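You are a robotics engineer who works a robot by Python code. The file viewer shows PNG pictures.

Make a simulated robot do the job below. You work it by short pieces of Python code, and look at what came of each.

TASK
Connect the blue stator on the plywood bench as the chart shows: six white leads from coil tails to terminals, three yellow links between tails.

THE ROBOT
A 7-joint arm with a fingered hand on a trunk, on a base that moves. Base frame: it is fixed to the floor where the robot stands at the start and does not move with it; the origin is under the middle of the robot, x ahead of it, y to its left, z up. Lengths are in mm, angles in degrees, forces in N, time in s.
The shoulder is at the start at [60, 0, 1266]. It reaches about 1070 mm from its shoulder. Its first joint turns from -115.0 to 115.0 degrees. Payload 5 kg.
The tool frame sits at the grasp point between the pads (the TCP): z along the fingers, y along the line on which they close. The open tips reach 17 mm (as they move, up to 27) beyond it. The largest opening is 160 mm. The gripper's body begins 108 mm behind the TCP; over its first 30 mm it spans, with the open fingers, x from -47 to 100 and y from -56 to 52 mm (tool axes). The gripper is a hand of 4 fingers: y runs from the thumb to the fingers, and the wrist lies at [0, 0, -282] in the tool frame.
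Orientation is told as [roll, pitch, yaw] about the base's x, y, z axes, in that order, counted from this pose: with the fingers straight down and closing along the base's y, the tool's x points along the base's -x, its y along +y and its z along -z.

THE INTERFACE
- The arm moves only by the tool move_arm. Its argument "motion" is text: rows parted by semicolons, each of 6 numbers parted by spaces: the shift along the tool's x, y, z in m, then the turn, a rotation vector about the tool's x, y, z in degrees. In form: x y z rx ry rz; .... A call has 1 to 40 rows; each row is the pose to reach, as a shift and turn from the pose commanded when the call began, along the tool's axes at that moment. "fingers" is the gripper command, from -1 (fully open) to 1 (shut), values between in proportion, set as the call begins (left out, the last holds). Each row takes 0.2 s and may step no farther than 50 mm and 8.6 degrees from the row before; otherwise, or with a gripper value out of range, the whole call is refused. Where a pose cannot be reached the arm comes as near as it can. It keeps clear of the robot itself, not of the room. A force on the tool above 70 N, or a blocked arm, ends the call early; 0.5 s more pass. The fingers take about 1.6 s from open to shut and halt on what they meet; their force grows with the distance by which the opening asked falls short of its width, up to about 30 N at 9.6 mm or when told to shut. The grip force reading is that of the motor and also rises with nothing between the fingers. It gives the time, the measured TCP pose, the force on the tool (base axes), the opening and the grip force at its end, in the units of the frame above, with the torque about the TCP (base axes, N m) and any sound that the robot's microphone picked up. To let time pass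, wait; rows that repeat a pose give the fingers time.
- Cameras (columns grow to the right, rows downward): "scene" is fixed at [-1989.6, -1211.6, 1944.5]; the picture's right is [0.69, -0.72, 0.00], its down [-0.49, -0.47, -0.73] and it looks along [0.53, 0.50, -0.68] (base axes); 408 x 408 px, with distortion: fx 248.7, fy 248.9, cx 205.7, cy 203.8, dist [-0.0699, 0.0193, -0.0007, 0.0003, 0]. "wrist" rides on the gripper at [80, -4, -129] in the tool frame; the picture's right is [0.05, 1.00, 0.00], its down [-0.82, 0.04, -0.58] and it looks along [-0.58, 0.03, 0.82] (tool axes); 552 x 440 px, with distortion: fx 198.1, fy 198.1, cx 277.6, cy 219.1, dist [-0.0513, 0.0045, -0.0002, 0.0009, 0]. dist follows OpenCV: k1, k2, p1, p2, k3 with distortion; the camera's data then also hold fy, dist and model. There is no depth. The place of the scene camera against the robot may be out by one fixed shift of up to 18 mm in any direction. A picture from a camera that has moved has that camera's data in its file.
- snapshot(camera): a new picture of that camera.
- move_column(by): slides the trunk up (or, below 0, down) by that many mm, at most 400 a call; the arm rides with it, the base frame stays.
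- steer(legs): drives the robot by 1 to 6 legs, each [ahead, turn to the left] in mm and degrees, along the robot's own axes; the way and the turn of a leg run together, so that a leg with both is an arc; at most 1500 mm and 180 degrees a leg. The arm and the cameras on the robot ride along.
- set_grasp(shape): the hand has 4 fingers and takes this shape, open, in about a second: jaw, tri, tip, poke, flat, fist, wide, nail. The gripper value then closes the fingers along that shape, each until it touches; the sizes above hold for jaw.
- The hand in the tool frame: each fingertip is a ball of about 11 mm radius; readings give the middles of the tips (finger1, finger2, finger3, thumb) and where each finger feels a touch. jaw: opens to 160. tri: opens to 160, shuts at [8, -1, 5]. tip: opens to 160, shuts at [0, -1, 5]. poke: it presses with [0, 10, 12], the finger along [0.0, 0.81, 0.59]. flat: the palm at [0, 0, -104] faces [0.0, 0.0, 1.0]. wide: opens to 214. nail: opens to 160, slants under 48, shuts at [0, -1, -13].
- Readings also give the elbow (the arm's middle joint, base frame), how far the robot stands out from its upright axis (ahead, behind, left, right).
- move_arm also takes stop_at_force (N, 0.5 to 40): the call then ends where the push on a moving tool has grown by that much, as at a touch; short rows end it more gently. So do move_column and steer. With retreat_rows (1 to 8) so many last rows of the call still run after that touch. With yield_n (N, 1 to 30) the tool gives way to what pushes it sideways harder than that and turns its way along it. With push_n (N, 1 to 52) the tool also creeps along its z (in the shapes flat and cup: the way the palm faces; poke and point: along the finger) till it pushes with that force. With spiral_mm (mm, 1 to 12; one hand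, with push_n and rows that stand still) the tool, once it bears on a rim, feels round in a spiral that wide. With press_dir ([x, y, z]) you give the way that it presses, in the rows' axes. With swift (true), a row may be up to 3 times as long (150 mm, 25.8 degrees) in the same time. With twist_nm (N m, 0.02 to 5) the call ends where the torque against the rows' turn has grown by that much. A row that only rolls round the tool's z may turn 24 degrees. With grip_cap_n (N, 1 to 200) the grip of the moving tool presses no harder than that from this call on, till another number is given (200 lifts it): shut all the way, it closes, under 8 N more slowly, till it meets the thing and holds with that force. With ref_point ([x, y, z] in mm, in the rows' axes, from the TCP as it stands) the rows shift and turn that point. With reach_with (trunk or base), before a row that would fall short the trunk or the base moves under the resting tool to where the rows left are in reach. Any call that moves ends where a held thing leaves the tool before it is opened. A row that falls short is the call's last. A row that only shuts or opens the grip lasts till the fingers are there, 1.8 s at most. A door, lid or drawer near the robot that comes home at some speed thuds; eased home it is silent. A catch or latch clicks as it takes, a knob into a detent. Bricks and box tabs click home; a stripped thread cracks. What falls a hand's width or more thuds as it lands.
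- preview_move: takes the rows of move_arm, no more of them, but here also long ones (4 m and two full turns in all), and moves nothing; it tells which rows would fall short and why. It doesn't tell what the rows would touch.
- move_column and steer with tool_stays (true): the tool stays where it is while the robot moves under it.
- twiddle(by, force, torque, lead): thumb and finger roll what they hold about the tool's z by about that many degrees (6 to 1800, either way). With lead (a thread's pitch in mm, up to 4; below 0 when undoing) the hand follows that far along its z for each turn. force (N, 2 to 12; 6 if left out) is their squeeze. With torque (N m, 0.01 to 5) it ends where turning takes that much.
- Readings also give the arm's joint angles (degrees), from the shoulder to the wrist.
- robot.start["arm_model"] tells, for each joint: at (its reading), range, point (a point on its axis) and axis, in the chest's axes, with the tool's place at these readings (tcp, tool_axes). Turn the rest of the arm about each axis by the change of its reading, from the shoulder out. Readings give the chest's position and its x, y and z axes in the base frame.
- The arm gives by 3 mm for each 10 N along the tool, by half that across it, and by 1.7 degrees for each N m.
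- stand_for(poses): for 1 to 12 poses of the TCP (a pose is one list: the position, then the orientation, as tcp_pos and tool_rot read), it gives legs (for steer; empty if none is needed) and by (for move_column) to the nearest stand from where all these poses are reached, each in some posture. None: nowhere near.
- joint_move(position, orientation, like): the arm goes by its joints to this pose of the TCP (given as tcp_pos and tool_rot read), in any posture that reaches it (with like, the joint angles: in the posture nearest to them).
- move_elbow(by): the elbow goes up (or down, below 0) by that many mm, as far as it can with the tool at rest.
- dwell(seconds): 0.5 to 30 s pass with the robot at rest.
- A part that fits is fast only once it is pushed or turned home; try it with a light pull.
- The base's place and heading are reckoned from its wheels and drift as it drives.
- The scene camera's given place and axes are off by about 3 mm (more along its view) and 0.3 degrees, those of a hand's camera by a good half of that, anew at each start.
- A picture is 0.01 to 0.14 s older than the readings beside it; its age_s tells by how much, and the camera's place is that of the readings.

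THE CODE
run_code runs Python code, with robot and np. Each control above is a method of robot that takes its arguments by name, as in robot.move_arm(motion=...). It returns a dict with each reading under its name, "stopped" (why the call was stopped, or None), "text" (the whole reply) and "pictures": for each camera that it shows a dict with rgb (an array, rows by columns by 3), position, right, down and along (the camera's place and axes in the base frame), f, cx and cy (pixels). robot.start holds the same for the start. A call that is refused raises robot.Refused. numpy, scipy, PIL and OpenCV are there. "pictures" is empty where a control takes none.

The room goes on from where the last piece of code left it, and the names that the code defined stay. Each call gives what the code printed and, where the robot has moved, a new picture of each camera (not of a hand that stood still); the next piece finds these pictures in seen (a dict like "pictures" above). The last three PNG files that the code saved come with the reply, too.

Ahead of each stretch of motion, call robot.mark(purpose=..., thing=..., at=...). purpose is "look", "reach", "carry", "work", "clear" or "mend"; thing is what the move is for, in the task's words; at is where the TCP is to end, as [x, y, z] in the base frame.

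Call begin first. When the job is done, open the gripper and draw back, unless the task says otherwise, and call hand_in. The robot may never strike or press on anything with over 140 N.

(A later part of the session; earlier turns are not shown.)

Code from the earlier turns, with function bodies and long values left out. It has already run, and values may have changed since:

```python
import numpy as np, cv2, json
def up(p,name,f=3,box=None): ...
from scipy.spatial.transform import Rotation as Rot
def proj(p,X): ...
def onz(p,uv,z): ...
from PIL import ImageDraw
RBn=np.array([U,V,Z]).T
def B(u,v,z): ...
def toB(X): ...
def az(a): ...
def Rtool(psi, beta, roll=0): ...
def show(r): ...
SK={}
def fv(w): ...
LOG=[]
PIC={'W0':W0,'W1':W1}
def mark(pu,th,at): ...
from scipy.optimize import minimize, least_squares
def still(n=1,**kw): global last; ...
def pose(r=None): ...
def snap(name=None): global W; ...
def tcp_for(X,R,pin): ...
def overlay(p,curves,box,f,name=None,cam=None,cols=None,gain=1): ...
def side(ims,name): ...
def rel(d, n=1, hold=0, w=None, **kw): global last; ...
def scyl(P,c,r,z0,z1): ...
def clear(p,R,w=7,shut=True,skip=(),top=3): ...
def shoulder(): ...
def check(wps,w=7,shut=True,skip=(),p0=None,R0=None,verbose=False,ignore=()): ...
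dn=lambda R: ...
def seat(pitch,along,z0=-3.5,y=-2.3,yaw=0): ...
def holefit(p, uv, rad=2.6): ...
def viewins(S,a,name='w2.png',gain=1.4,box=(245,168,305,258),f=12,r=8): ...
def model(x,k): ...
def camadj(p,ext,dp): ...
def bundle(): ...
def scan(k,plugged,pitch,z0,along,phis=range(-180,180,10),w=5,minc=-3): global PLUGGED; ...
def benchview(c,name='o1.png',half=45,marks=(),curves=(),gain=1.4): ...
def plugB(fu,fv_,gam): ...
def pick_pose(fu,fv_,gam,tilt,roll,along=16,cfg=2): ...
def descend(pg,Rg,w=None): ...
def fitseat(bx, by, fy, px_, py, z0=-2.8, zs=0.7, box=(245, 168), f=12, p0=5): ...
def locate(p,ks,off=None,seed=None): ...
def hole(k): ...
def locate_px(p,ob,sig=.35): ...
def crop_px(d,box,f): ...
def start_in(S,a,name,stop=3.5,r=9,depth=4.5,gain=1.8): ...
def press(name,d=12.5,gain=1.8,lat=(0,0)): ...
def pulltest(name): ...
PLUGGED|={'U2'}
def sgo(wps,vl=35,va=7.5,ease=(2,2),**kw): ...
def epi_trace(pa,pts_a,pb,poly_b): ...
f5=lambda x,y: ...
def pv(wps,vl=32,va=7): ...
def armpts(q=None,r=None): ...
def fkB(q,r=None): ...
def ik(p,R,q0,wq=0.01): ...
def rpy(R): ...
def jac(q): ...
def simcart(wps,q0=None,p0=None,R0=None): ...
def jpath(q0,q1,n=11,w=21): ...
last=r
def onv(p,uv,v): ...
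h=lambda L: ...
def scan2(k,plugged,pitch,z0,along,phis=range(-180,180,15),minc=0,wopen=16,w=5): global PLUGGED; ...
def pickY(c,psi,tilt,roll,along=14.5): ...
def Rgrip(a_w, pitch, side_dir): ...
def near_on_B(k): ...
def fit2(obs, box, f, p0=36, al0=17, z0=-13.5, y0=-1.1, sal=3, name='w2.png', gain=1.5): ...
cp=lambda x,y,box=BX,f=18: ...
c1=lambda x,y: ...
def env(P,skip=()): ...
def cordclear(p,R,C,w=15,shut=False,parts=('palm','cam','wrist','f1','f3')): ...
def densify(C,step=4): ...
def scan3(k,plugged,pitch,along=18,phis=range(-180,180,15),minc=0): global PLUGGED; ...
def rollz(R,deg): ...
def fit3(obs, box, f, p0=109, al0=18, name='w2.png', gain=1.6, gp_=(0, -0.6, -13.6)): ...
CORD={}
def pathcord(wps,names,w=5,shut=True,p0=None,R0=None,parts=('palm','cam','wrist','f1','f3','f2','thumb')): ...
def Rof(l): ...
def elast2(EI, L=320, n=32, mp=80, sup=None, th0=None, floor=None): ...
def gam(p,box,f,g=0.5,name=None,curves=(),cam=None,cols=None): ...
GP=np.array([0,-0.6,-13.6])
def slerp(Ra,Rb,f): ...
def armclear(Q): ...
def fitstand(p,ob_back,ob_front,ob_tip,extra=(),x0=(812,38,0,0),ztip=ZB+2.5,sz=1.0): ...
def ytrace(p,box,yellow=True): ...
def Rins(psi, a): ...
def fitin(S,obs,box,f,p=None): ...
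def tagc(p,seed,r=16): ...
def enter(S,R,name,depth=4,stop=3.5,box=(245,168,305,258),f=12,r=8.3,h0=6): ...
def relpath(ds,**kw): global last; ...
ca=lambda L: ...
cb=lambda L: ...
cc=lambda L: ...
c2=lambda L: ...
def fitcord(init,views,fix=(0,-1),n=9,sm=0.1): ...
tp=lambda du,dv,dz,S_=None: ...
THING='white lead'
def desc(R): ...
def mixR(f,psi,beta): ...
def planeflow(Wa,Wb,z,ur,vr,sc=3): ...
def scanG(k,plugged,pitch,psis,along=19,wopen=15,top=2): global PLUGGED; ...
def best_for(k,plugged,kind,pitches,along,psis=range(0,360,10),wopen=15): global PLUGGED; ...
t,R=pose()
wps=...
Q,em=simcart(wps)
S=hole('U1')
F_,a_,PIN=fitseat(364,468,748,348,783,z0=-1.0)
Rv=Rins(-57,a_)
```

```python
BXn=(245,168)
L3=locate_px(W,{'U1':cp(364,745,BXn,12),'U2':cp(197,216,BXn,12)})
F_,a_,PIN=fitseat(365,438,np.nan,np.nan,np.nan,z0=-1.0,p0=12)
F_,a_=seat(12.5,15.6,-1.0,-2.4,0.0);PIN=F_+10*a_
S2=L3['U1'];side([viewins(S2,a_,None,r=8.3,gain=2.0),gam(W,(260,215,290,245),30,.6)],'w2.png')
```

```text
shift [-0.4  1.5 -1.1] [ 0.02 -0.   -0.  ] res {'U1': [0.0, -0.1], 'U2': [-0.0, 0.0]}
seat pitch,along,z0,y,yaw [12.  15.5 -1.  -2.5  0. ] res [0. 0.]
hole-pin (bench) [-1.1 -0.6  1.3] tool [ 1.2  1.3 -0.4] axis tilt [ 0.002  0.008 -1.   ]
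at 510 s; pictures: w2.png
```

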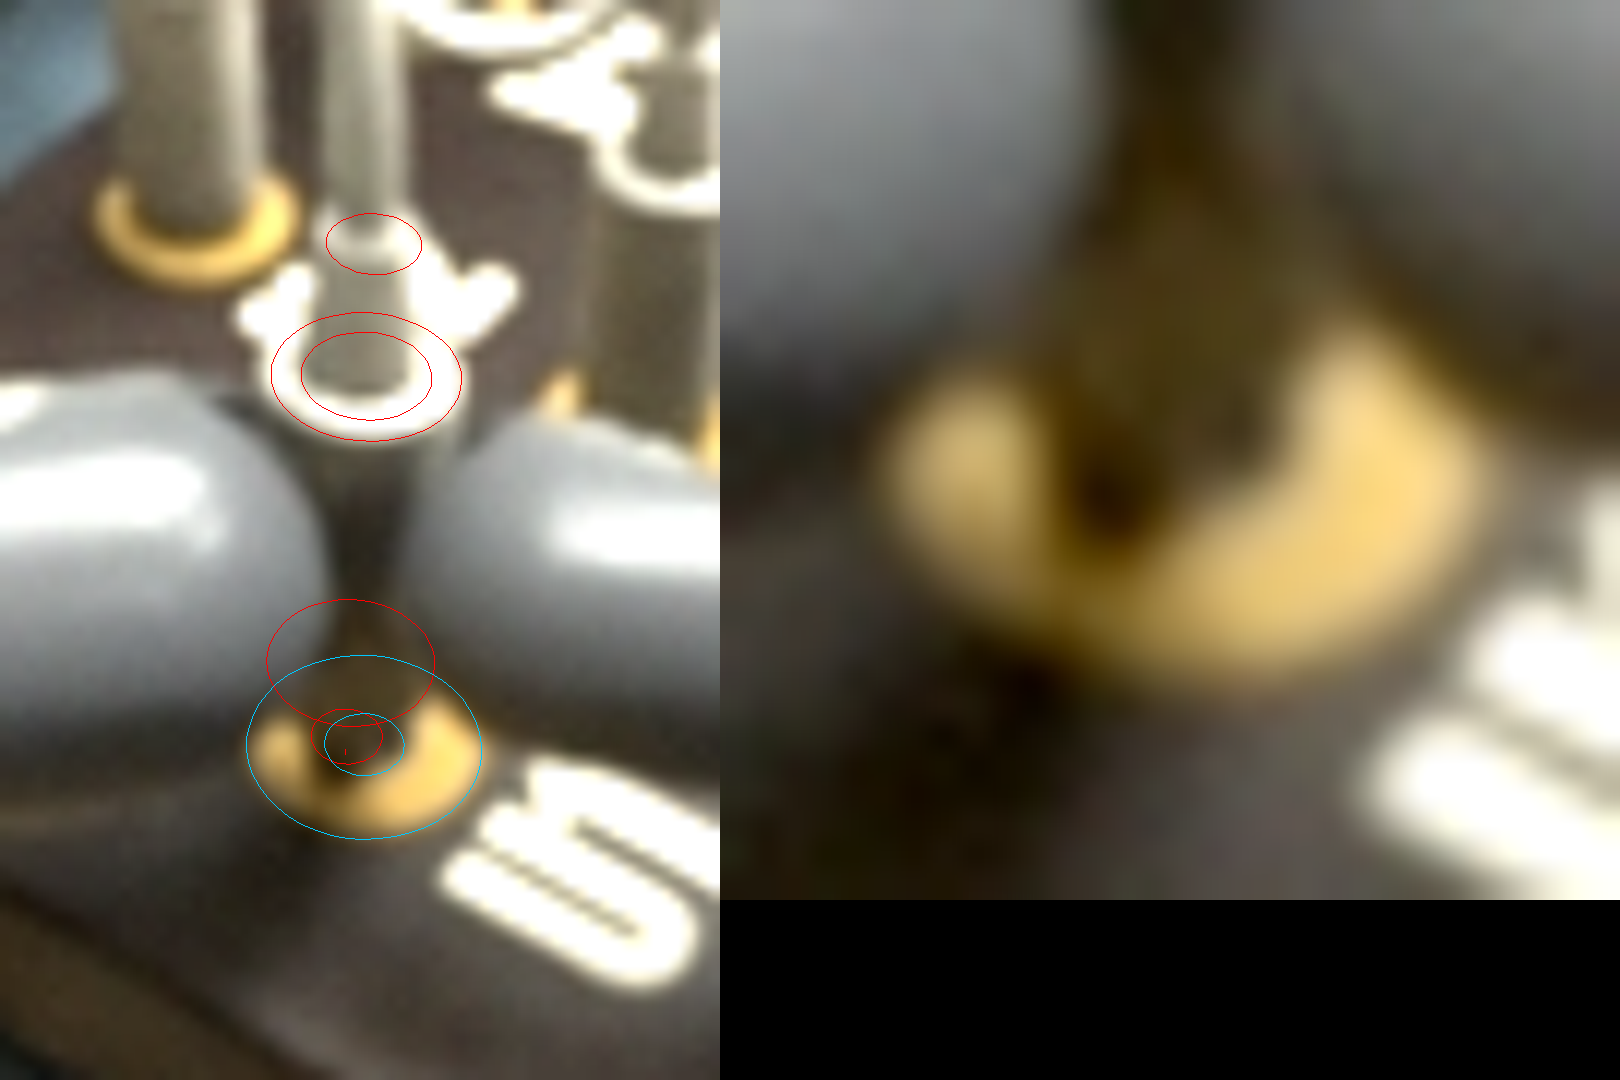

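```python
t,R=pose();d=R[:,1]*1.7+az(-57)*0.8
relpath([d*.6+[0,0,1.0],d+[0,0,0.6],d+[0,0,-1.5],d+[0,0,-3.5],d+[0,0,-5.5]],stop_at_force=4)
snap('u1_c');side([overlay(W,[],(245,168,305,258),12,gain=1.8),gam(W,(260,215,290,245),30,.6)],'w2.png')
```

```text
t 511.3 tcpB [639.9 -52.1 963.2] rot [-1.5, 77.2, 91.9] F [-0.9  0.5 -0.2] w 1.8 g 13.6 stop stopped in row 4: the force on the tool changed by as much as was asked; the commanded pose now lies on the row's line, as far along as the tool got
  q [-3.8, 64.0, 18.3, 133.0, 113.2, -120.7, 141.1] tips [0.0, 10.6, -11.5] [-0.7, -15.8, -12.8]
   ['touch: [-, [-1.8, 3.8, -2.1], -, [-2.0, -8.2, -1.0]]', "stopped in row 4: the force on the tool changed by as much as was asked; the commanded pose now lies on the row's line, as far along as the tool got"]
  snap u1_c tcp [639.  -52.4 964.4]
at 511 s; pictures: scene, wrist, w2.png
```

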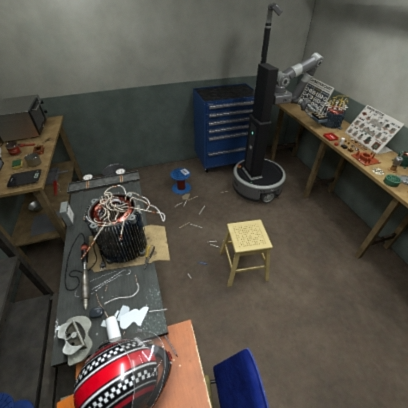

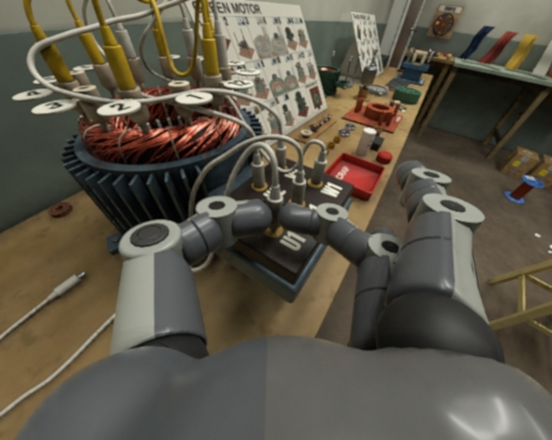

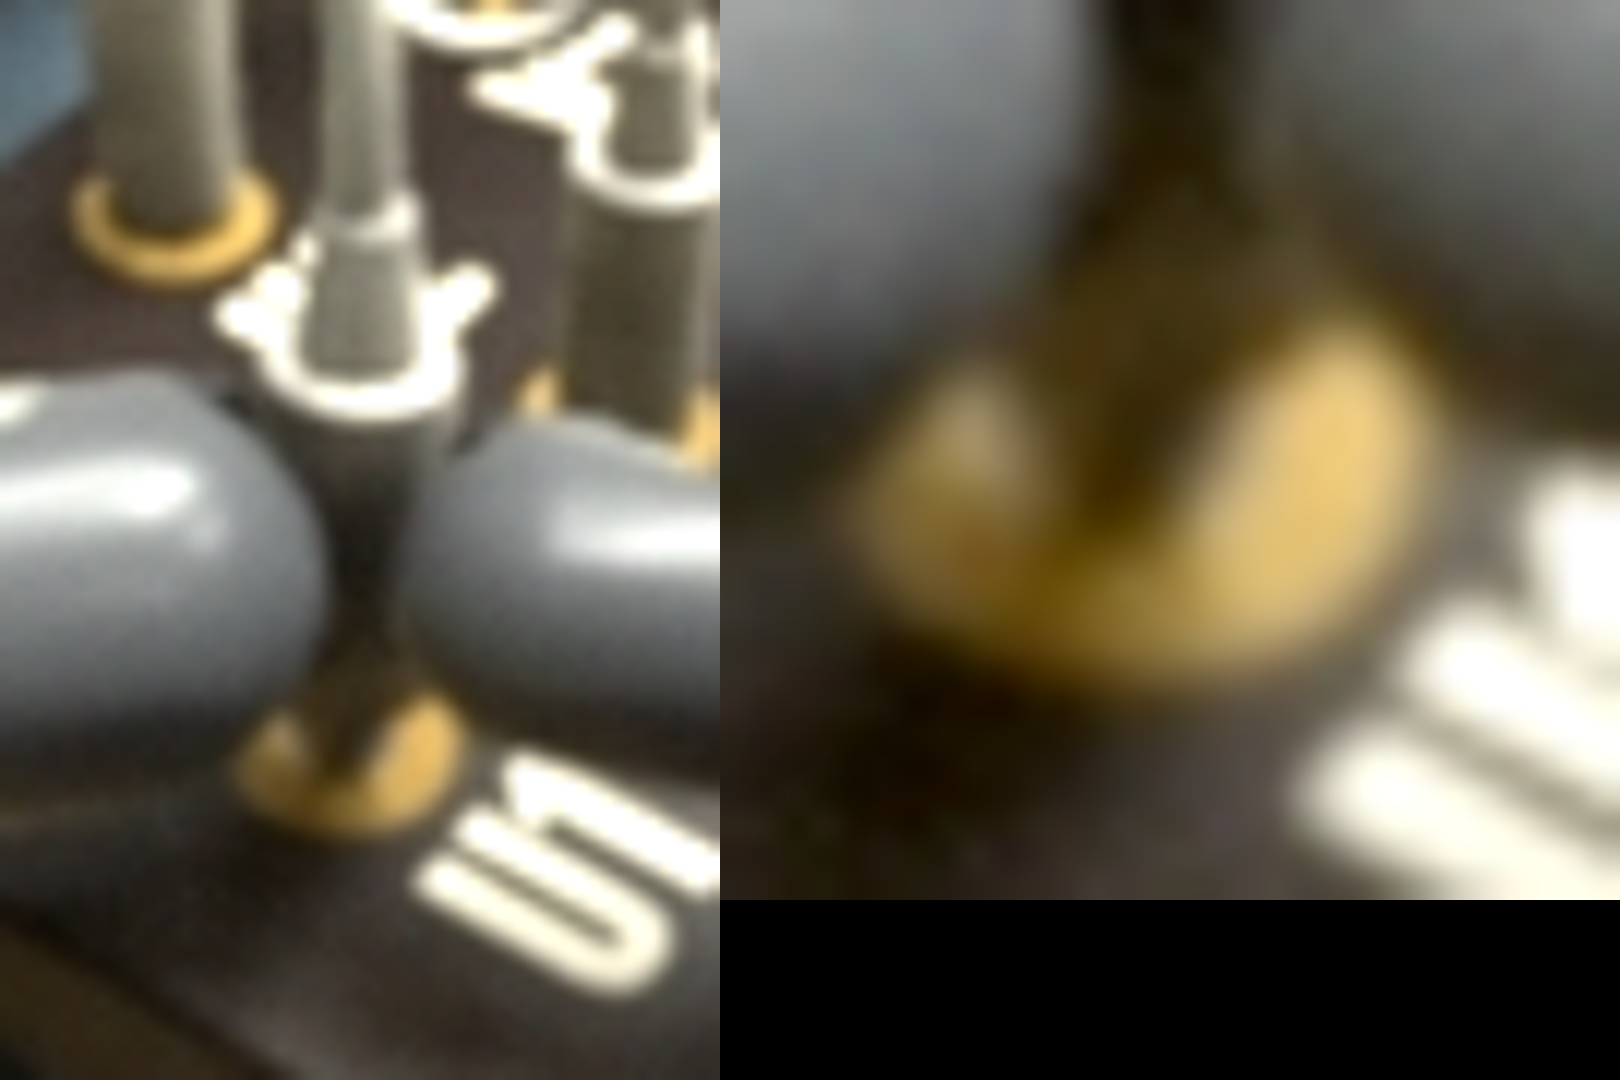

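```python
def relpose(Wa,Wb,pts,half=7):
    # camera shift between two nearby pictures, by tracking patches at known 3D points
    ga=Wa['rgb'].astype(np.float32).mean(2);gb=Wb['rgb'].astype(np.float32).mean(2)
    pa=np.array([proj(Wa,X) for X in pts],np.float32);pb=np.array([proj(Wb,X) for X in pts],np.float32)
    q,st,er=cv2.calcOpticalFlowPyrLK(ga.astype(np.uint8),gb.astype(np.uint8),pa[:,None],pb[:,None].copy(),winSize=(2*half+1,2*half+1),maxLevel=1,flags=cv2.OPTFLOW_USE_INITIAL_FLOW)
    q=q[:,0]
    def res(d):
        Rr=Rot.from_rotvec(d[3:],degrees=True).as_matrix()
        return np.r_[((proj(Wb,Wb['position']+(np.array(pts)+d[:3]-Wb['position'])@Rr.T)-q)/.2).ravel(),d[:3]/3,d[3:]/.2]
    o=least_squares(res,np.zeros(6),loss='soft_l1');d=o.x;Rr=Rot.from_rotvec(d[3:],degrees=True).as_matrix()
    print('rel shift',toB(d[:3]).round(2),d[3:].round(2),'rms px',(np.sqrt((o.fun[:-6]**2).mean())*.2).round(2))
    return lambda X:Wb['position']+Rr@(X+d[:3]-Wb['position'])
Wa=PIC['u1_a']
pts=[onz(Wa,(291,252),941),onz(Wa,(311,196),941),onz(Wa,(258,192),945),onz(Wa,(198,121),1021),onz(Wa,(130,131),1021),onz(Wa,(67,128),1021),onz(Wa,(66,215),823),onz(Wa,(80,285),826),onz(Wa,(381,163),840),onz(Wa,(290,305),922)]
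for nm,rim in (('u1_b',438),('u1_c',420)):
    T=relpose(Wa,PIC[nm],pts);t,R=PIC[nm]['tcp'];St=(T(S)-t)@R
    F_,a_,PIN=fitseat(364,rim,np.nan,np.nan,np.nan,z0=-1.0,p0=12.9)
    e=PIN-St;print(nm,'hole in tool',St.round(1),'depth',(e@a_).round(1),'lat',(e-a_*(e@a_)).round(1),'px',((proj(PIC[nm],T(S))-BXn+.5)*12).round())
```

```text
rel shift [-0.02 -1.86 -1.  ] [ 0.09  0.02 -0.18] rms px 2.72
seat pitch,along,z0,y,yaw [12.8 15.3 -1.  -2.6  0.1] res [0. 0.]
u1_b hole in tool [-24.4  -1.1   5.8] depth -0.0 lat [-0.3 -1.4 -1.2] px [364. 737.]
rel shift [-0.51 -2.07  0.27] [ 0.09  0.05 -0.1 ] rms px 2.95
seat pitch,along,z0,y,yaw [12.7 13.8 -1.  -2.6  0.1] res [0. 0.]
u1_c hole in tool [-23.6  -2.8   4.2] depth -0.3 lat [0.  0.3 0.1] px [341. 741.]
at 511 s; pictures: none, as the robot has not moved
```

```python
side([gam(PIC[k],(262,183,288,243),17,.55) for k in ('u1_a','u1_b','u1_c','v1_b')],'w2.png')
```

```text
at 511 s; pictures: w2.png
```

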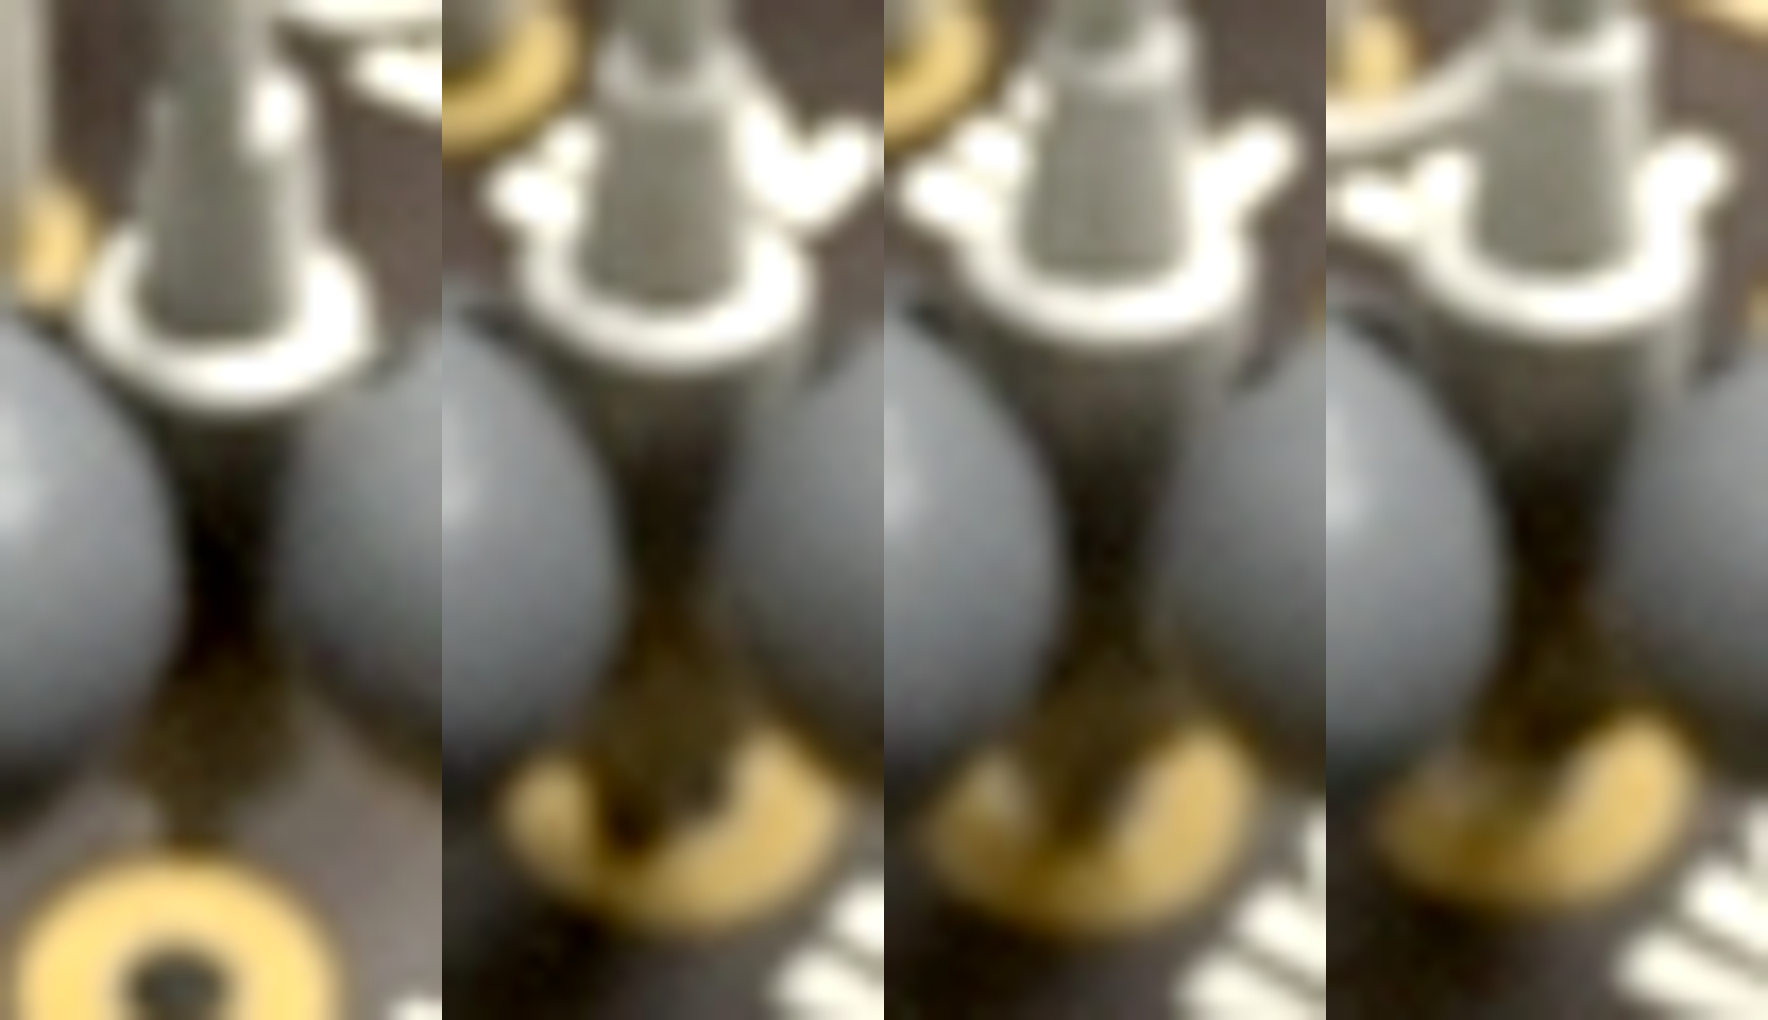

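```python
t,R=pose();d=R[:,1]*0.4+az(-57)*1.5
relpath([d*.6+[0,0,1.2],d+[0,0,0.8],d+[0,0,-1.2],d+[0,0,-3.0],d+[0,0,-5.0]],stop_at_force=4.5,fingers=1,grip_cap_n=18)
snap('u1_d');side([gam(PIC[k],(262,183,288,243),17,.55) for k in ('u1_c','u1_d','v1_b')],'w2.png')
```

```text
t 513.2 tcpB [641.1 -53.9 961. ] rot [-1.5, 77.2, 91.9] F [0.2 0.7 0.2] w 0.2 g 17.7 stop stopped in row 5: the force on the tool changed by as much as was asked; the commanded pose now lies on the row's line, as far along as the tool got
  q [-4.0, 64.4, 17.9, 132.7, 112.8, -120.4, 141.1] tips [0.0, 10.6, -11.5] [-0.7, -15.8, -12.8]
   ['touch: [-, [-1.8, 3.3, -0.7], -, [-3.3, -7.5, -0.8]]', "stopped in row 5: the force on the tool changed by as much as was asked; the commanded pose now lies on the row's line, as far along as the tool got"]
  snap u1_d tcp [641.  -52.4 961.1]
at 513 s; pictures: scene, wrist, w2.png
```

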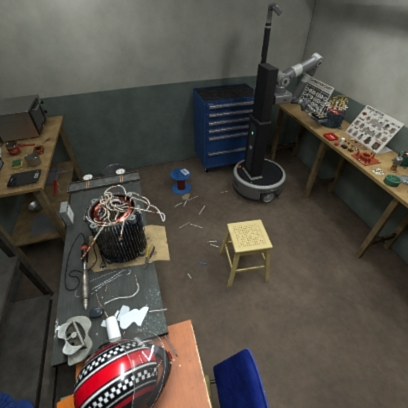

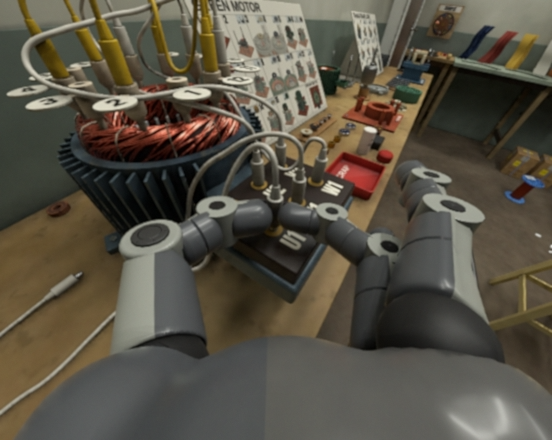

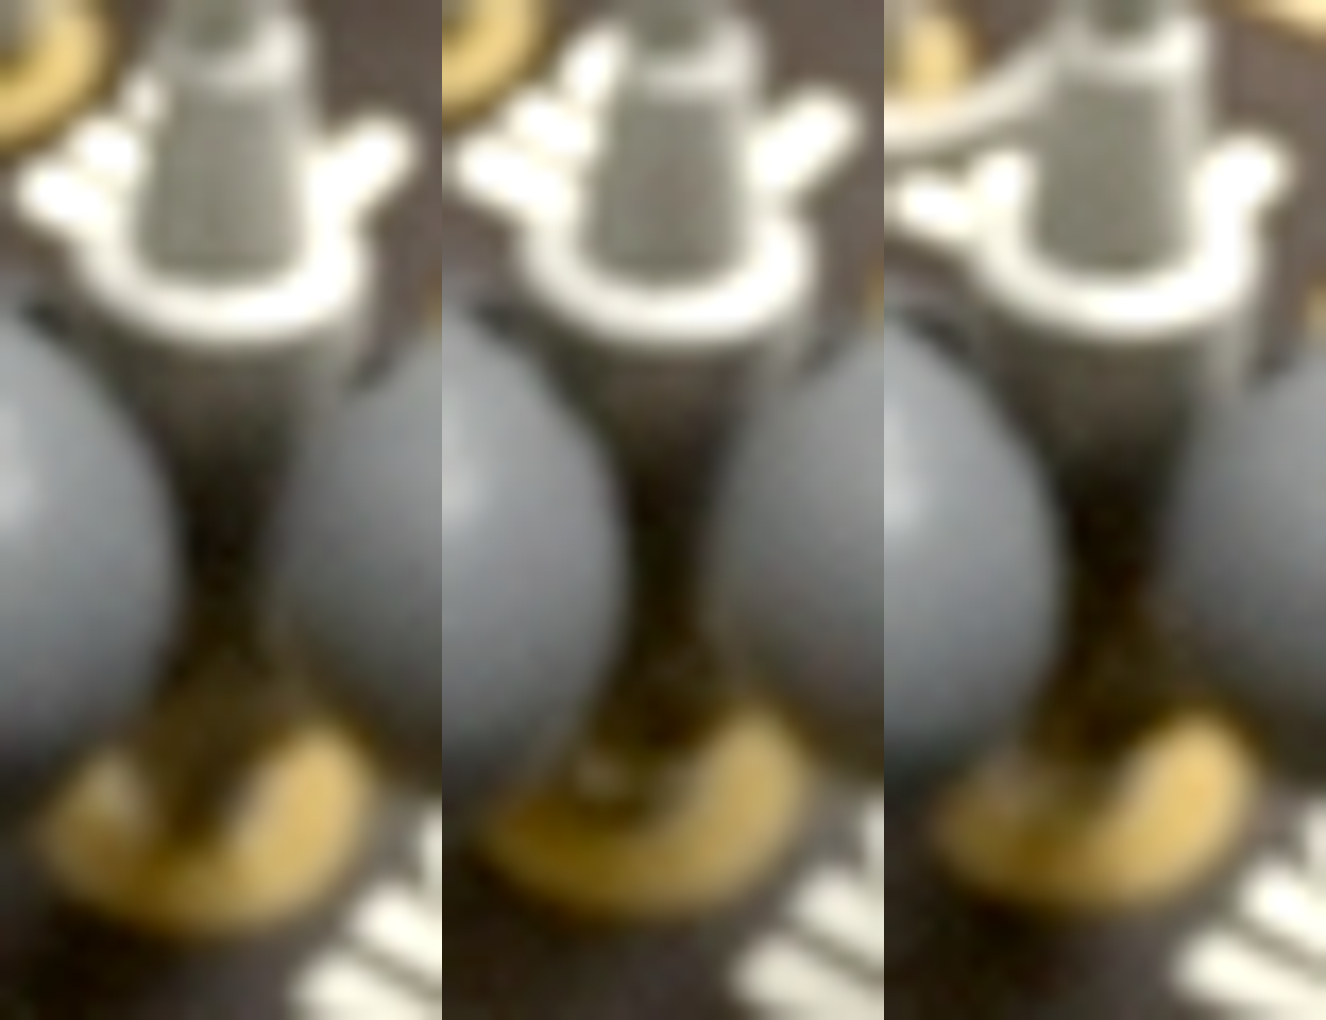

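```python
for k in ['y1_2','y1_in','y1_in2','y1_back','y2_2','y2_in','y2_in1','y2_in2','y2_back']:
    r=PIC[k]['rd'];print(k,r['time'],toB(r['tcp_pos']).round(1),toB(r['contact_force']).round(1),r['width'],r['grip_force'],(r['stopped'] or '')[:20])
for r in LOG:
    if 322<r['time']<345 or 420<r['time']<445: print(r['time'],toB(r['tcp_pos']).round(1),r['tool_rot'],toB(r['contact_force']).round(1),r['width'],r['grip_force'],(r['stopped'] or '')[:20],r['joint angles'])
```

```text
y1_2 335.3 [ 768.5  -45.8 1075. ] [ 1.1 -0.1  0.5] 0.5 14.4 
y1_in 338.7 [ 767.9  -40.9 1046.3] [ 0.  -0.2 -0.9] 0.5 14.4 stopped in row 12: t
y1_in2 340.6 [ 769.4  -42.9 1037.5] [-3.2 -0.2  9. ] 0.2 24.3 
y1_back 344.7 [ 728.    22.4 1052.5] [ 0.7 -0.4  0. ] 18.1 0.0 
y2_2 426.6 [ 766.   -40.9 1073.3] [-0.3 -0.1 -0.2] 1.6 14.3 
y2_in 429.4 [ 772.5  -46.1 1049.1] [ 0.  -0.2  1. ] 1.6 14.4 stopped in row 10: t
y2_in1 431.3 [ 770.2  -42.7 1045.1] [-0.2 -0.6  1.9] 1.6 14.4 stopped in row 5: th
y2_in2 433.3 [ 770.   -42.9 1039. ] [-2.4  0.8 11.9] 0.1 24.2 
y2_back 438.2 [ 737.1   24.5 1057.7] [ 0.6  0.1 -0.4] 17.2 0.1 
328.7 [ 776.5   69.5 1112.2] [-0.1, 72.1, 120.3] [-0.  1.  1.] 0.5 13.5  [13.6, 40.8, 41.9, 136.0, 86.1, -103.8, 97.7]
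335.3 [ 768.5  -45.8 1075. ] [-0.4, 72.9, 92.3] [ 1.1 -0.1  0.5] 0.5 14.4  [10.6, 48.0, 31.5, 123.1, 106.1, -109.7, 105.2]
338.7 [ 767.9  -40.9 1046.3] [-0.4, 72.8, 92.3] [ 0.  -0.2 -0.9] 0.5 14.4 stopped in row 12: t [8.8, 51.9, 29.9, 121.6, 105.8, -111.0, 108.2]
340.6 [ 769.4  -42.9 1037.5] [-0.2, 73.2, 92.5] [-3.2 -0.2  9. ] 0.2 24.3  [8.2, 53.2, 29.0, 120.8, 105.2, -110.9, 108.7]
342.8 [ 769.5  -42.9 1037.6] [-0.4, 73.0, 92.4] [-0.5 -0.2 -0.8] 18.1 0.1  [8.2, 52.9, 29.0, 121.0, 105.2, -110.6, 108.7]
344.7 [ 728.    22.4 1052.5] [0.4, 61.9, 96.4] [ 0.7 -0.4  0. ] 18.1 0.0  [10.7, 45.5, 39.9, 128.0, 109.5, -102.8, 101.4]
426.6 [ 766.   -40.9 1073.3] [1.8, 76.2, 96.0] [-0.3 -0.1 -0.2] 1.6 14.3  [10.7, 50.0, 32.4, 124.1, 106.6, -116.5, 109.7]
429.4 [ 772.5  -46.1 1049.1] [0.4, 80.8, 94.8] [ 0.  -0.2  1. ] 1.6 14.4 stopped in row 10: t [6.2, 55.6, 26.5, 120.9, 107.0, -121.4, 117.0]
431.3 [ 770.2  -42.7 1045.1] [0.4, 80.9, 94.9] [-0.2 -0.6  1.9] 1.6 14.4 stopped in row 5: th [5.4, 55.8, 26.1, 121.0, 107.5, -121.4, 117.6]
433.3 [ 770.   -42.9 1039. ] [0.6, 81.1, 95.0] [-2.4  0.8 11.9] 0.1 24.2  [4.6, 56.9, 25.1, 120.3, 107.3, -121.3, 118.3]
434.2 [ 770.   -42.9 1039.3] [1.4, 80.8, 95.7] [-3.2  1.  -6.1] 0.0 24.2  [4.5, 56.5, 25.2, 120.5, 107.5, -120.8, 117.8]
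436.1 [ 770.2  -42.7 1039.4] [0.4, 80.9, 94.7] [ 0.7  1.3 -0.4] 17.0 0.1  [4.4, 56.6, 25.1, 120.4, 107.5, -120.9, 118.1]
438.2 [ 737.1   24.5 1057.7] [-0.4, 62.3, 100.1] [ 0.6  0.1 -0.4] 17.2 0.1  [15.1, 45.8, 43.7, 130.0, 105.0, -104.4, 100.2]
443.3 [827.5  62.6 863.2] [8.2, -23.3, -122.6] [ 0.1 -0.   0.5] 17.2 0.1  [28.5, 81.5, 61.6, 91.0, 109.3, -95.0, -84.9]
at 513 s; pictures: none, as the robot has not moved
```

```python
rel(B(0,0,-10)+az(-57)*0.3,6,hold=1,stop_at_force=14,fingers=1,grip_cap_n=24)
snap('u1_e');side([overlay(W,[],(245,168,305,258),12,gain=1.8)],'w2.png');up(W,'w1.png',2)
```

```text
t 515.2 tcpB [640.8 -52.8 954.5] rot [-1.4, 77.2, 91.9] F [-1.1  0.7  0.3] w 0.3 g 24.2 stop stopped in row 7: the force on the tool changed by as much as was asked; the commanded pose now lies on the row's line, as far along as the tool got
  q [-4.7, 65.3, 17.2, 131.9, 112.6, -120.0, 141.4] tips [0.0, 10.6, -11.5] [-0.7, -15.8, -12.8]
   ['touch: [-, [-2.8, 3.6, -1.5], -, [-2.3, -8.2, -0.9]]', 'heard: snap', "stopped in row 7: the force on the tool changed by as much as was asked; the commanded pose now lies on the row's line, as far along as the tool got"]
  snap u1_e tcp [640.2 -52.8 954.2]
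at 515 s; pictures: scene, wrist, w2.png, w1.png
```

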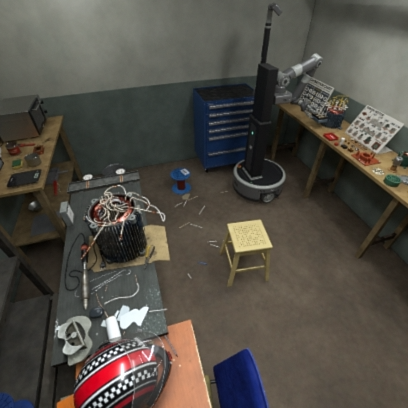

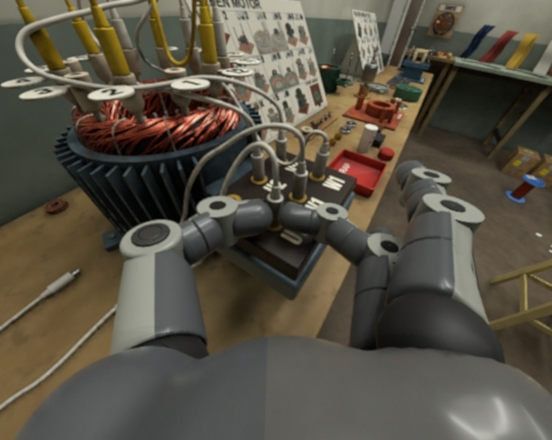

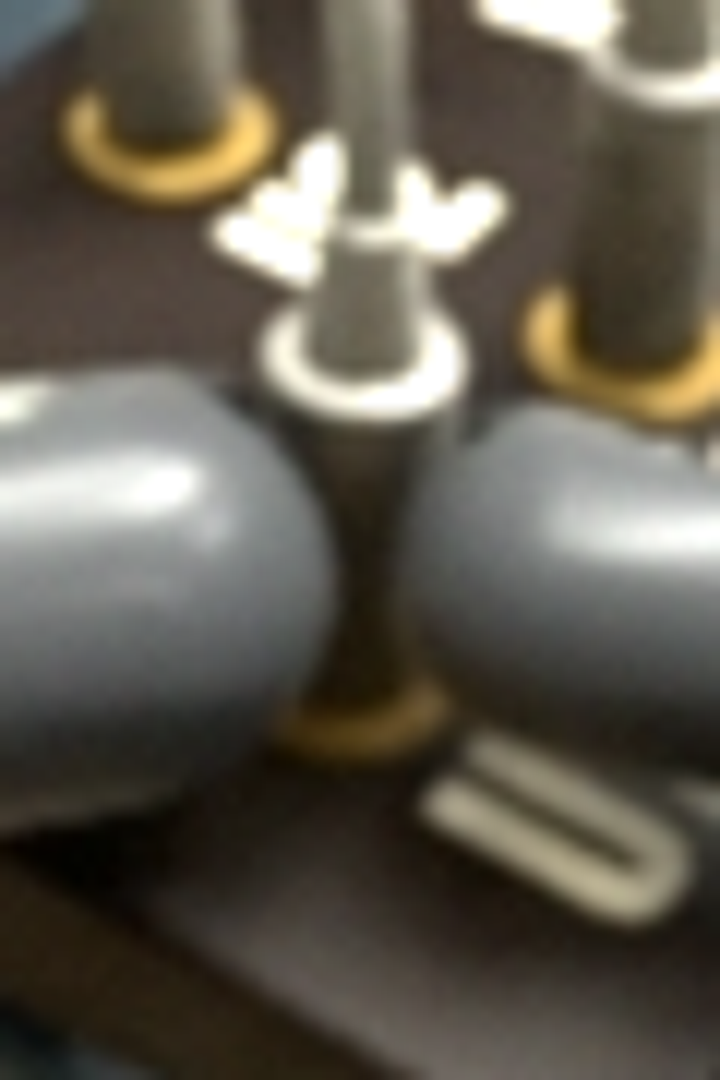

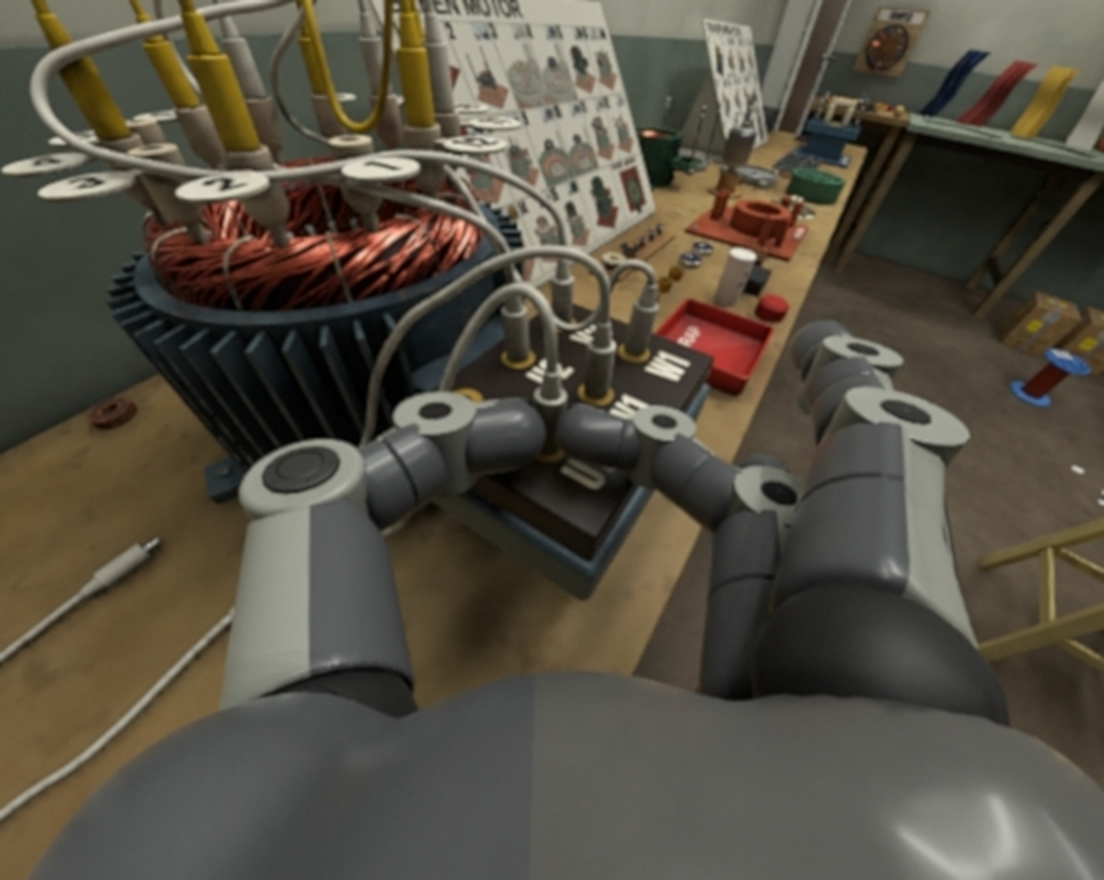

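```python
def psibeta(R):
    y=toB(R[:,1]);psi=np.degrees(np.arctan2(y[1],y[0]))+90;z=R[:,2];return round(psi,1),round(np.degrees(np.arctan2(z@az(psi),-z[2])),1),round(np.degrees(np.arcsin(y[2])),1)
for k in ['y1_back','y1_pre','y1_g','y1_g2','y6_a','y2_pre2','y2_g3','y2_g4','y8_a','y8_b','y8_c']:
    t,R=PIC[k]['tcp'];r=PIC[k]['rd'];print(k,r['time'],toB(t).round(1),psibeta(R),r['width'],r['joint angles'])
print(GP)
t,R=pose();S=SK['U1']+B(0.3,1.0,-0.6)
RG=Rtool(142,-20);pG=S+[0,0,19.5]-RG@np.array(GP)
print(toB(pG),clear(pG,RG,16,False,top=4))
pre=pG+az(142)*34+[0,0,10]
for sgn in (0,):
    Rm=slerp(R,RG,.5);print(desc(Rm),np.degrees(Rot.from_matrix(RG@R.T).magnitude()),toB(Rot.from_matrix(RG@R.T).as_rotvec()).round(2))
```

```text
y1_back 344.7 [ 728.    22.9 1052.8] (np.float64(-54.4), np.float64(61.9), np.float64(0.1)) 18.1 [10.7, 45.5, 39.9, 128.0, 109.5, -102.8, 101.4]
y1_pre 350.1 [813.1  62.6 862.8] (np.float64(96.0), np.float64(-28.2), np.float64(7.8)) 17.8 [27.3, 80.4, 59.1, 95.0, 106.3, -96.3, -83.8]
y1_g 352.1 [818.   34.9 837.6] (np.float64(96.0), np.float64(-28.5), np.float64(8.3)) 17.8 [29.5, 83.3, 57.6, 94.1, 101.2, -93.9, -85.3]
y1_g2 353.4 [817.8  35.2 837.5] (np.float64(96.0), np.float64(-28.5), np.float64(8.3)) 6.2 [29.5, 83.3, 57.6, 94.1, 101.2, -93.9, -85.2]
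y6_a 357.8 [ 914.1    4.8 1079.3] (np.float64(108.0), np.float64(-26.2), np.float64(3.5)) 3.9 [33.3, 70.5, 75.3, 80.2, 121.2, -107.6, -117.1]
y2_pre2 443.3 [826.4  62.5 863. ] (np.float64(90.2), np.float64(-23.8), np.float64(7.6)) 17.2 [28.5, 81.5, 61.6, 91.0, 109.3, -95.0, -84.9]
y2_g3 445.6 [830.3  29.  837.6] (np.float64(90.2), np.float64(-23.9), np.float64(8.2)) 17.2 [31.5, 84.2, 60.3, 90.4, 104.1, -92.5, -87.1]
y2_g4 446.9 [830.3  28.7 837.3] (np.float64(90.2), np.float64(-23.9), np.float64(8.2)) 7.5 [31.5, 84.2, 60.3, 90.5, 104.1, -92.4, -87.1]
y8_a 452.0 [ 872.6 -150.3 1129.5] (np.float64(49.8), np.float64(-24.9), np.float64(3.2)) 7.4 [30.5, 64.3, 56.2, 52.8, 156.9, -124.7, -83.7]
y8_b 456.4 [ 870.9 -145.1 1056.9] (np.float64(49.8), np.float64(-24.1), np.float64(2.7)) 7.4 [32.5, 69.2, 57.4, 57.2, 149.5, -117.1, -83.8]
y8_c 457.8 [ 867.1 -143.6 1042.3] (np.float64(49.7), np.float64(-24.0), np.float64(2.6)) 7.4 [32.9, 69.6, 57.2, 58.9, 148.5, -115.4, -83.5]
[  0.   -0.6 -13.6]
[645.24866969 -51.493964   947.40646454] [(7.2, 'f2', 'board'), (8.3, 'thumb', 'plugV1'), (24.2, 'f3', 'stator'), (25.7, 'f2', 'box')]
('z', [0.04, -0.75, -0.65], 'y', [-0.5, 0.55, -0.67]) 166.9884737469719 [ 1.49 -1.62 -1.91]
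at 515 s; pictures: none, as the robot has not moved
```

```python
GP=np.array([0.8,-1.2,-13.4]);PLUGGED.add('U1')
t,R=pose()
RG=Rtool(141,-17);pG=S+[0,0,19.5]-RG@GP
pre=pG+az(141)*36+[0,0,8]
wps=[(t-az(-57)*22+[0,0,6],R),(B(625,10,985),Rtool(-60,62)),(B(628,60,1000),Rtool(-35,25)),(B(632,90,1000),Rtool(20,2)),(B(630,80,990),Rtool(80,-8)),(B(620,25,972),Rtool(125,-14)),(pre,RG)]
check(wps,16,False,ignore=());print(pv(wps))
Q,em=simcart(wps);print(Q[::14].round(),Q[-1].round(),em)
print(clear(pG,RG,16,False,skip=('U1',),top=4),clear(pG,RG,8,True,skip=('U1',),top=4))
```

```text
n 83 wrist dist 314 422 min at 17 [(8.6, 'f2', 'board', 0), (13.5, 'f3', 'tags', 55), (14.5, 'thumb', 'plugU1', 0), (27.1, 'f2', 'box', 0), (39.1, 'f3', 'coil', 55)]
(38, 'would fall short: row 35 (row 35: joint 4 at its end (1 is at the shoulder); short by 13.0 mm and 324.0 degrees; another posture of the arm reaches the last pose; with re')
[[  -6.   65.   18.  132.  115. -120.  142.]
 [  22.   49.   51.  142.  106.  -99.  104.]
 [  55.   54.   76.  143.  102.  -76.   51.]
 [  60.   65.   82.  135.  116.  -78.    2.]
 [  58.   72.   83.  128.  127.  -89.  -33.]
 [  55.   76.   84.  126.  128. -101.  -60.]
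 [  58.   82.   85.  132.  122. -110.  -86.]
 [  76.   96.   85.  141.  105. -118. -127.]] [  76.   96.   85.  141.  105. -118. -127.] 0.033821221642938326
[(7.6, 'f2', 'board'), (8.0, 'thumb', 'plugV1'), (20.8, 'f3', 'stator'), (26.1, 'f2', 'box')] [(7.6, 'f2', 'board'), (7.8, 'thumb', 'plugV1'), (12.4, 'f3', 'stator'), (26.1, 'f2', 'box')]
at 515 s; pictures: scene, wrist
```

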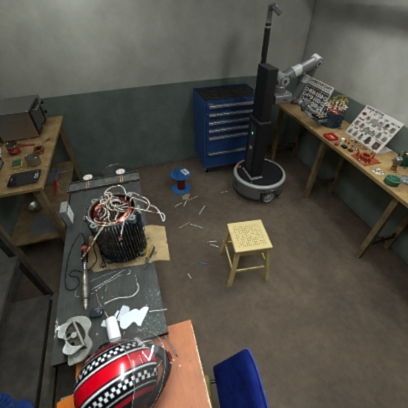

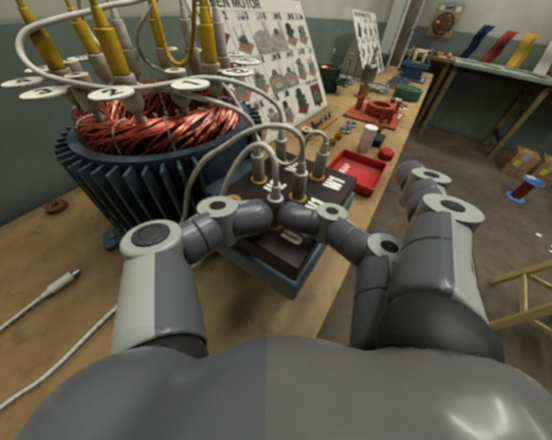

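```python
t,R=pose();mark('clear',THING,t-az(-57)*45+[0,0,100])
still(1,fingers=fv(16))
sgo([(t-az(-57)*20+[0,0,5],R),(t-az(-57)*45+[0,0,14],R)],vl=18,ease=(1,0))
last=robot.move_column(by=90);show(last);print(last['trunk travel left (down, up)'],toB(shoulder()))
snap('u1_f');up(W,'w1.png',2)
```

```text
t 516.8 tcpB [641.  -52.9 954.3] rot [-1.4, 77.1, 91.9] F [-0.7  0.1  0. ] w 16.3 g 0.0 stop None
  q [-4.7, 65.4, 17.2, 131.9, 112.6, -119.9, 141.3] tips [0.1, 18.7, -10.0] [-0.8, -21.1, -13.9]
   []
t 518.0 tcpB [615.6 -16.  967.4] rot [-1.6, 77.1, 91.7] F [-0.3 -0.9 -0.7] w 16.4 g 0.1 stop None
  q [-10.8, 64.0, 19.4, 133.7, 120.5, -120.3, 143.9] tips [0.1, 18.7, -10.0] [-0.8, -21.1, -13.9]
  rows 4 err [-0.  -1.  -0.8] [ 0.14 -0.01  0.11]
   ["joints allow a turn about the tool's z of: [40.0, -340.0]"]
t 519.7 tcpB [ 617.9  -15.8 1056.9] rot [-1.5, 77.2, 91.8] F [-0.7 -0.2 -0.1] w 16.4 g 0.0 stop None
  q [-10.9, 64.3, 19.3, 133.4, 120.5, -120.4, 143.8] tips [0.1, 18.7, -10.0] [-0.8, -21.1, -13.9]
[-964.0, 26.0] [ 220.5582197   43.966006  1356.8      ]
  snap u1_f tcp [ 615.2  -15.9 1056.9]
at 520 s; pictures: scene, wrist, w1.png
```

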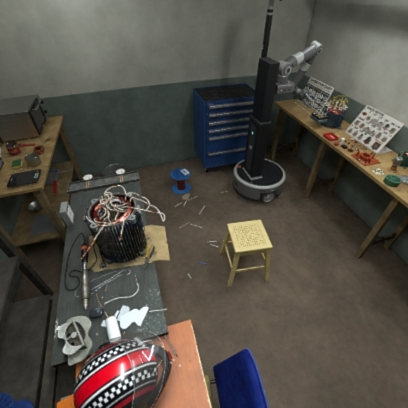

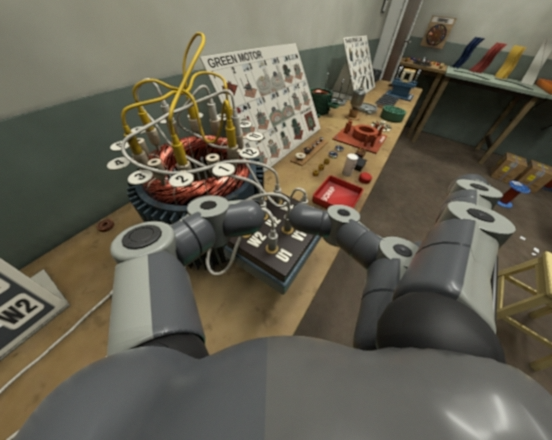

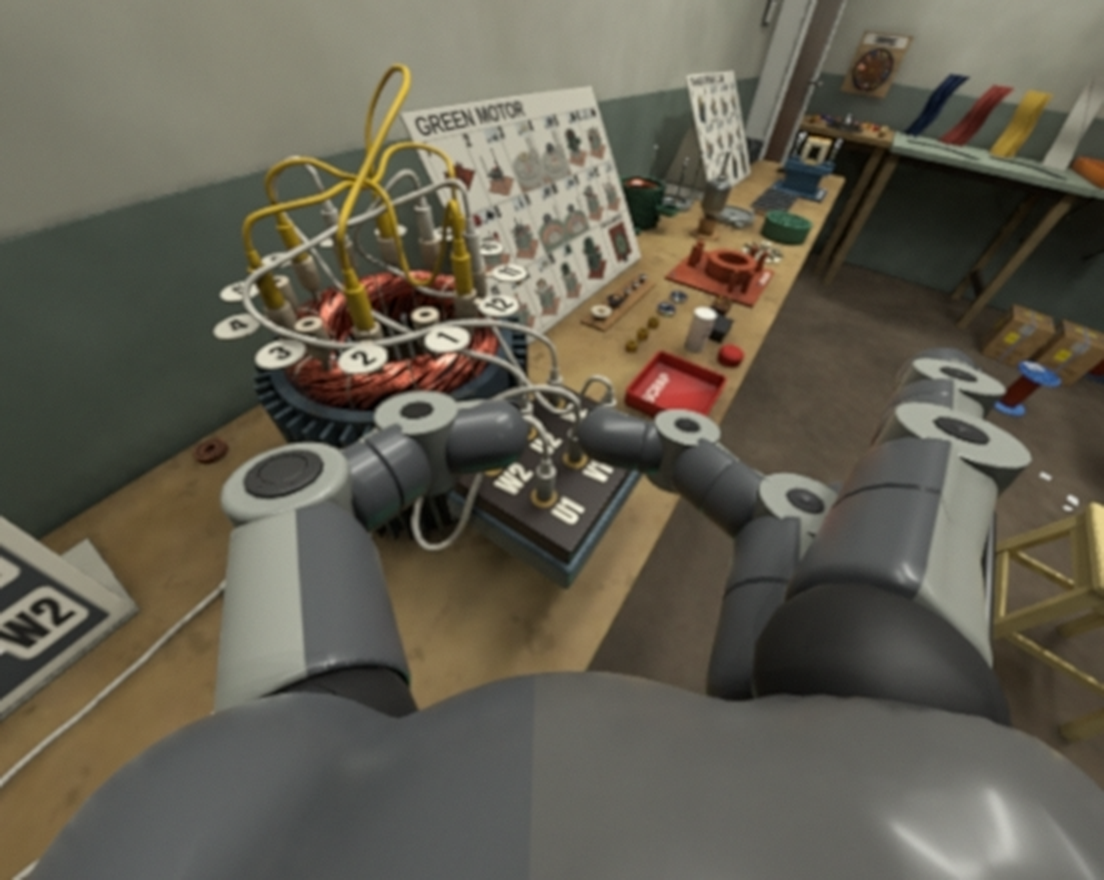

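```python
def gridcrop(p,box,f,gain=1.2,step=10,curves=(),cols=None):
    im=overlay(p,curves,box,f,gain=gain,cols=cols);d=ImageDraw.Draw(im)
    for x in range(-(-box[0]//step)*step,box[2],step):
        d.text(((x-box[0]+.5)*f-8,2),str(x),fill=(0,255,255))
        for y in range(-(-box[1]//step)*step,box[3],step):
            c,r=(x-box[0]+.5)*f,(y-box[1]+.5)*f;d.line([c-1,r,c+1,r],fill=(0,255,255));d.line([c,r-1,c,r+1],fill=(0,255,255))
    for y in range(-(-box[1]//step)*step,box[3],step): d.text((2,(y-box[1]+.5)*f-5),str(y),fill=(0,255,255))
    return im
cv_=[CORD[k]@RBn.T for k in ('Y104','Y612','V2b')]
gridcrop(W,(105,20,275,200),6,curves=cv_,cols=[(255,0,0),(0,0,255),(0,255,0)]).save('w1.png')
gridcrop(PIC['now0'],(70,40,310,270),4,gain=1.6,curves=cv_,cols=[(255,0,0),(0,0,255),(0,255,0)]).save('w2.png')
```

```text
at 520 s; pictures: w1.png, w2.png
```

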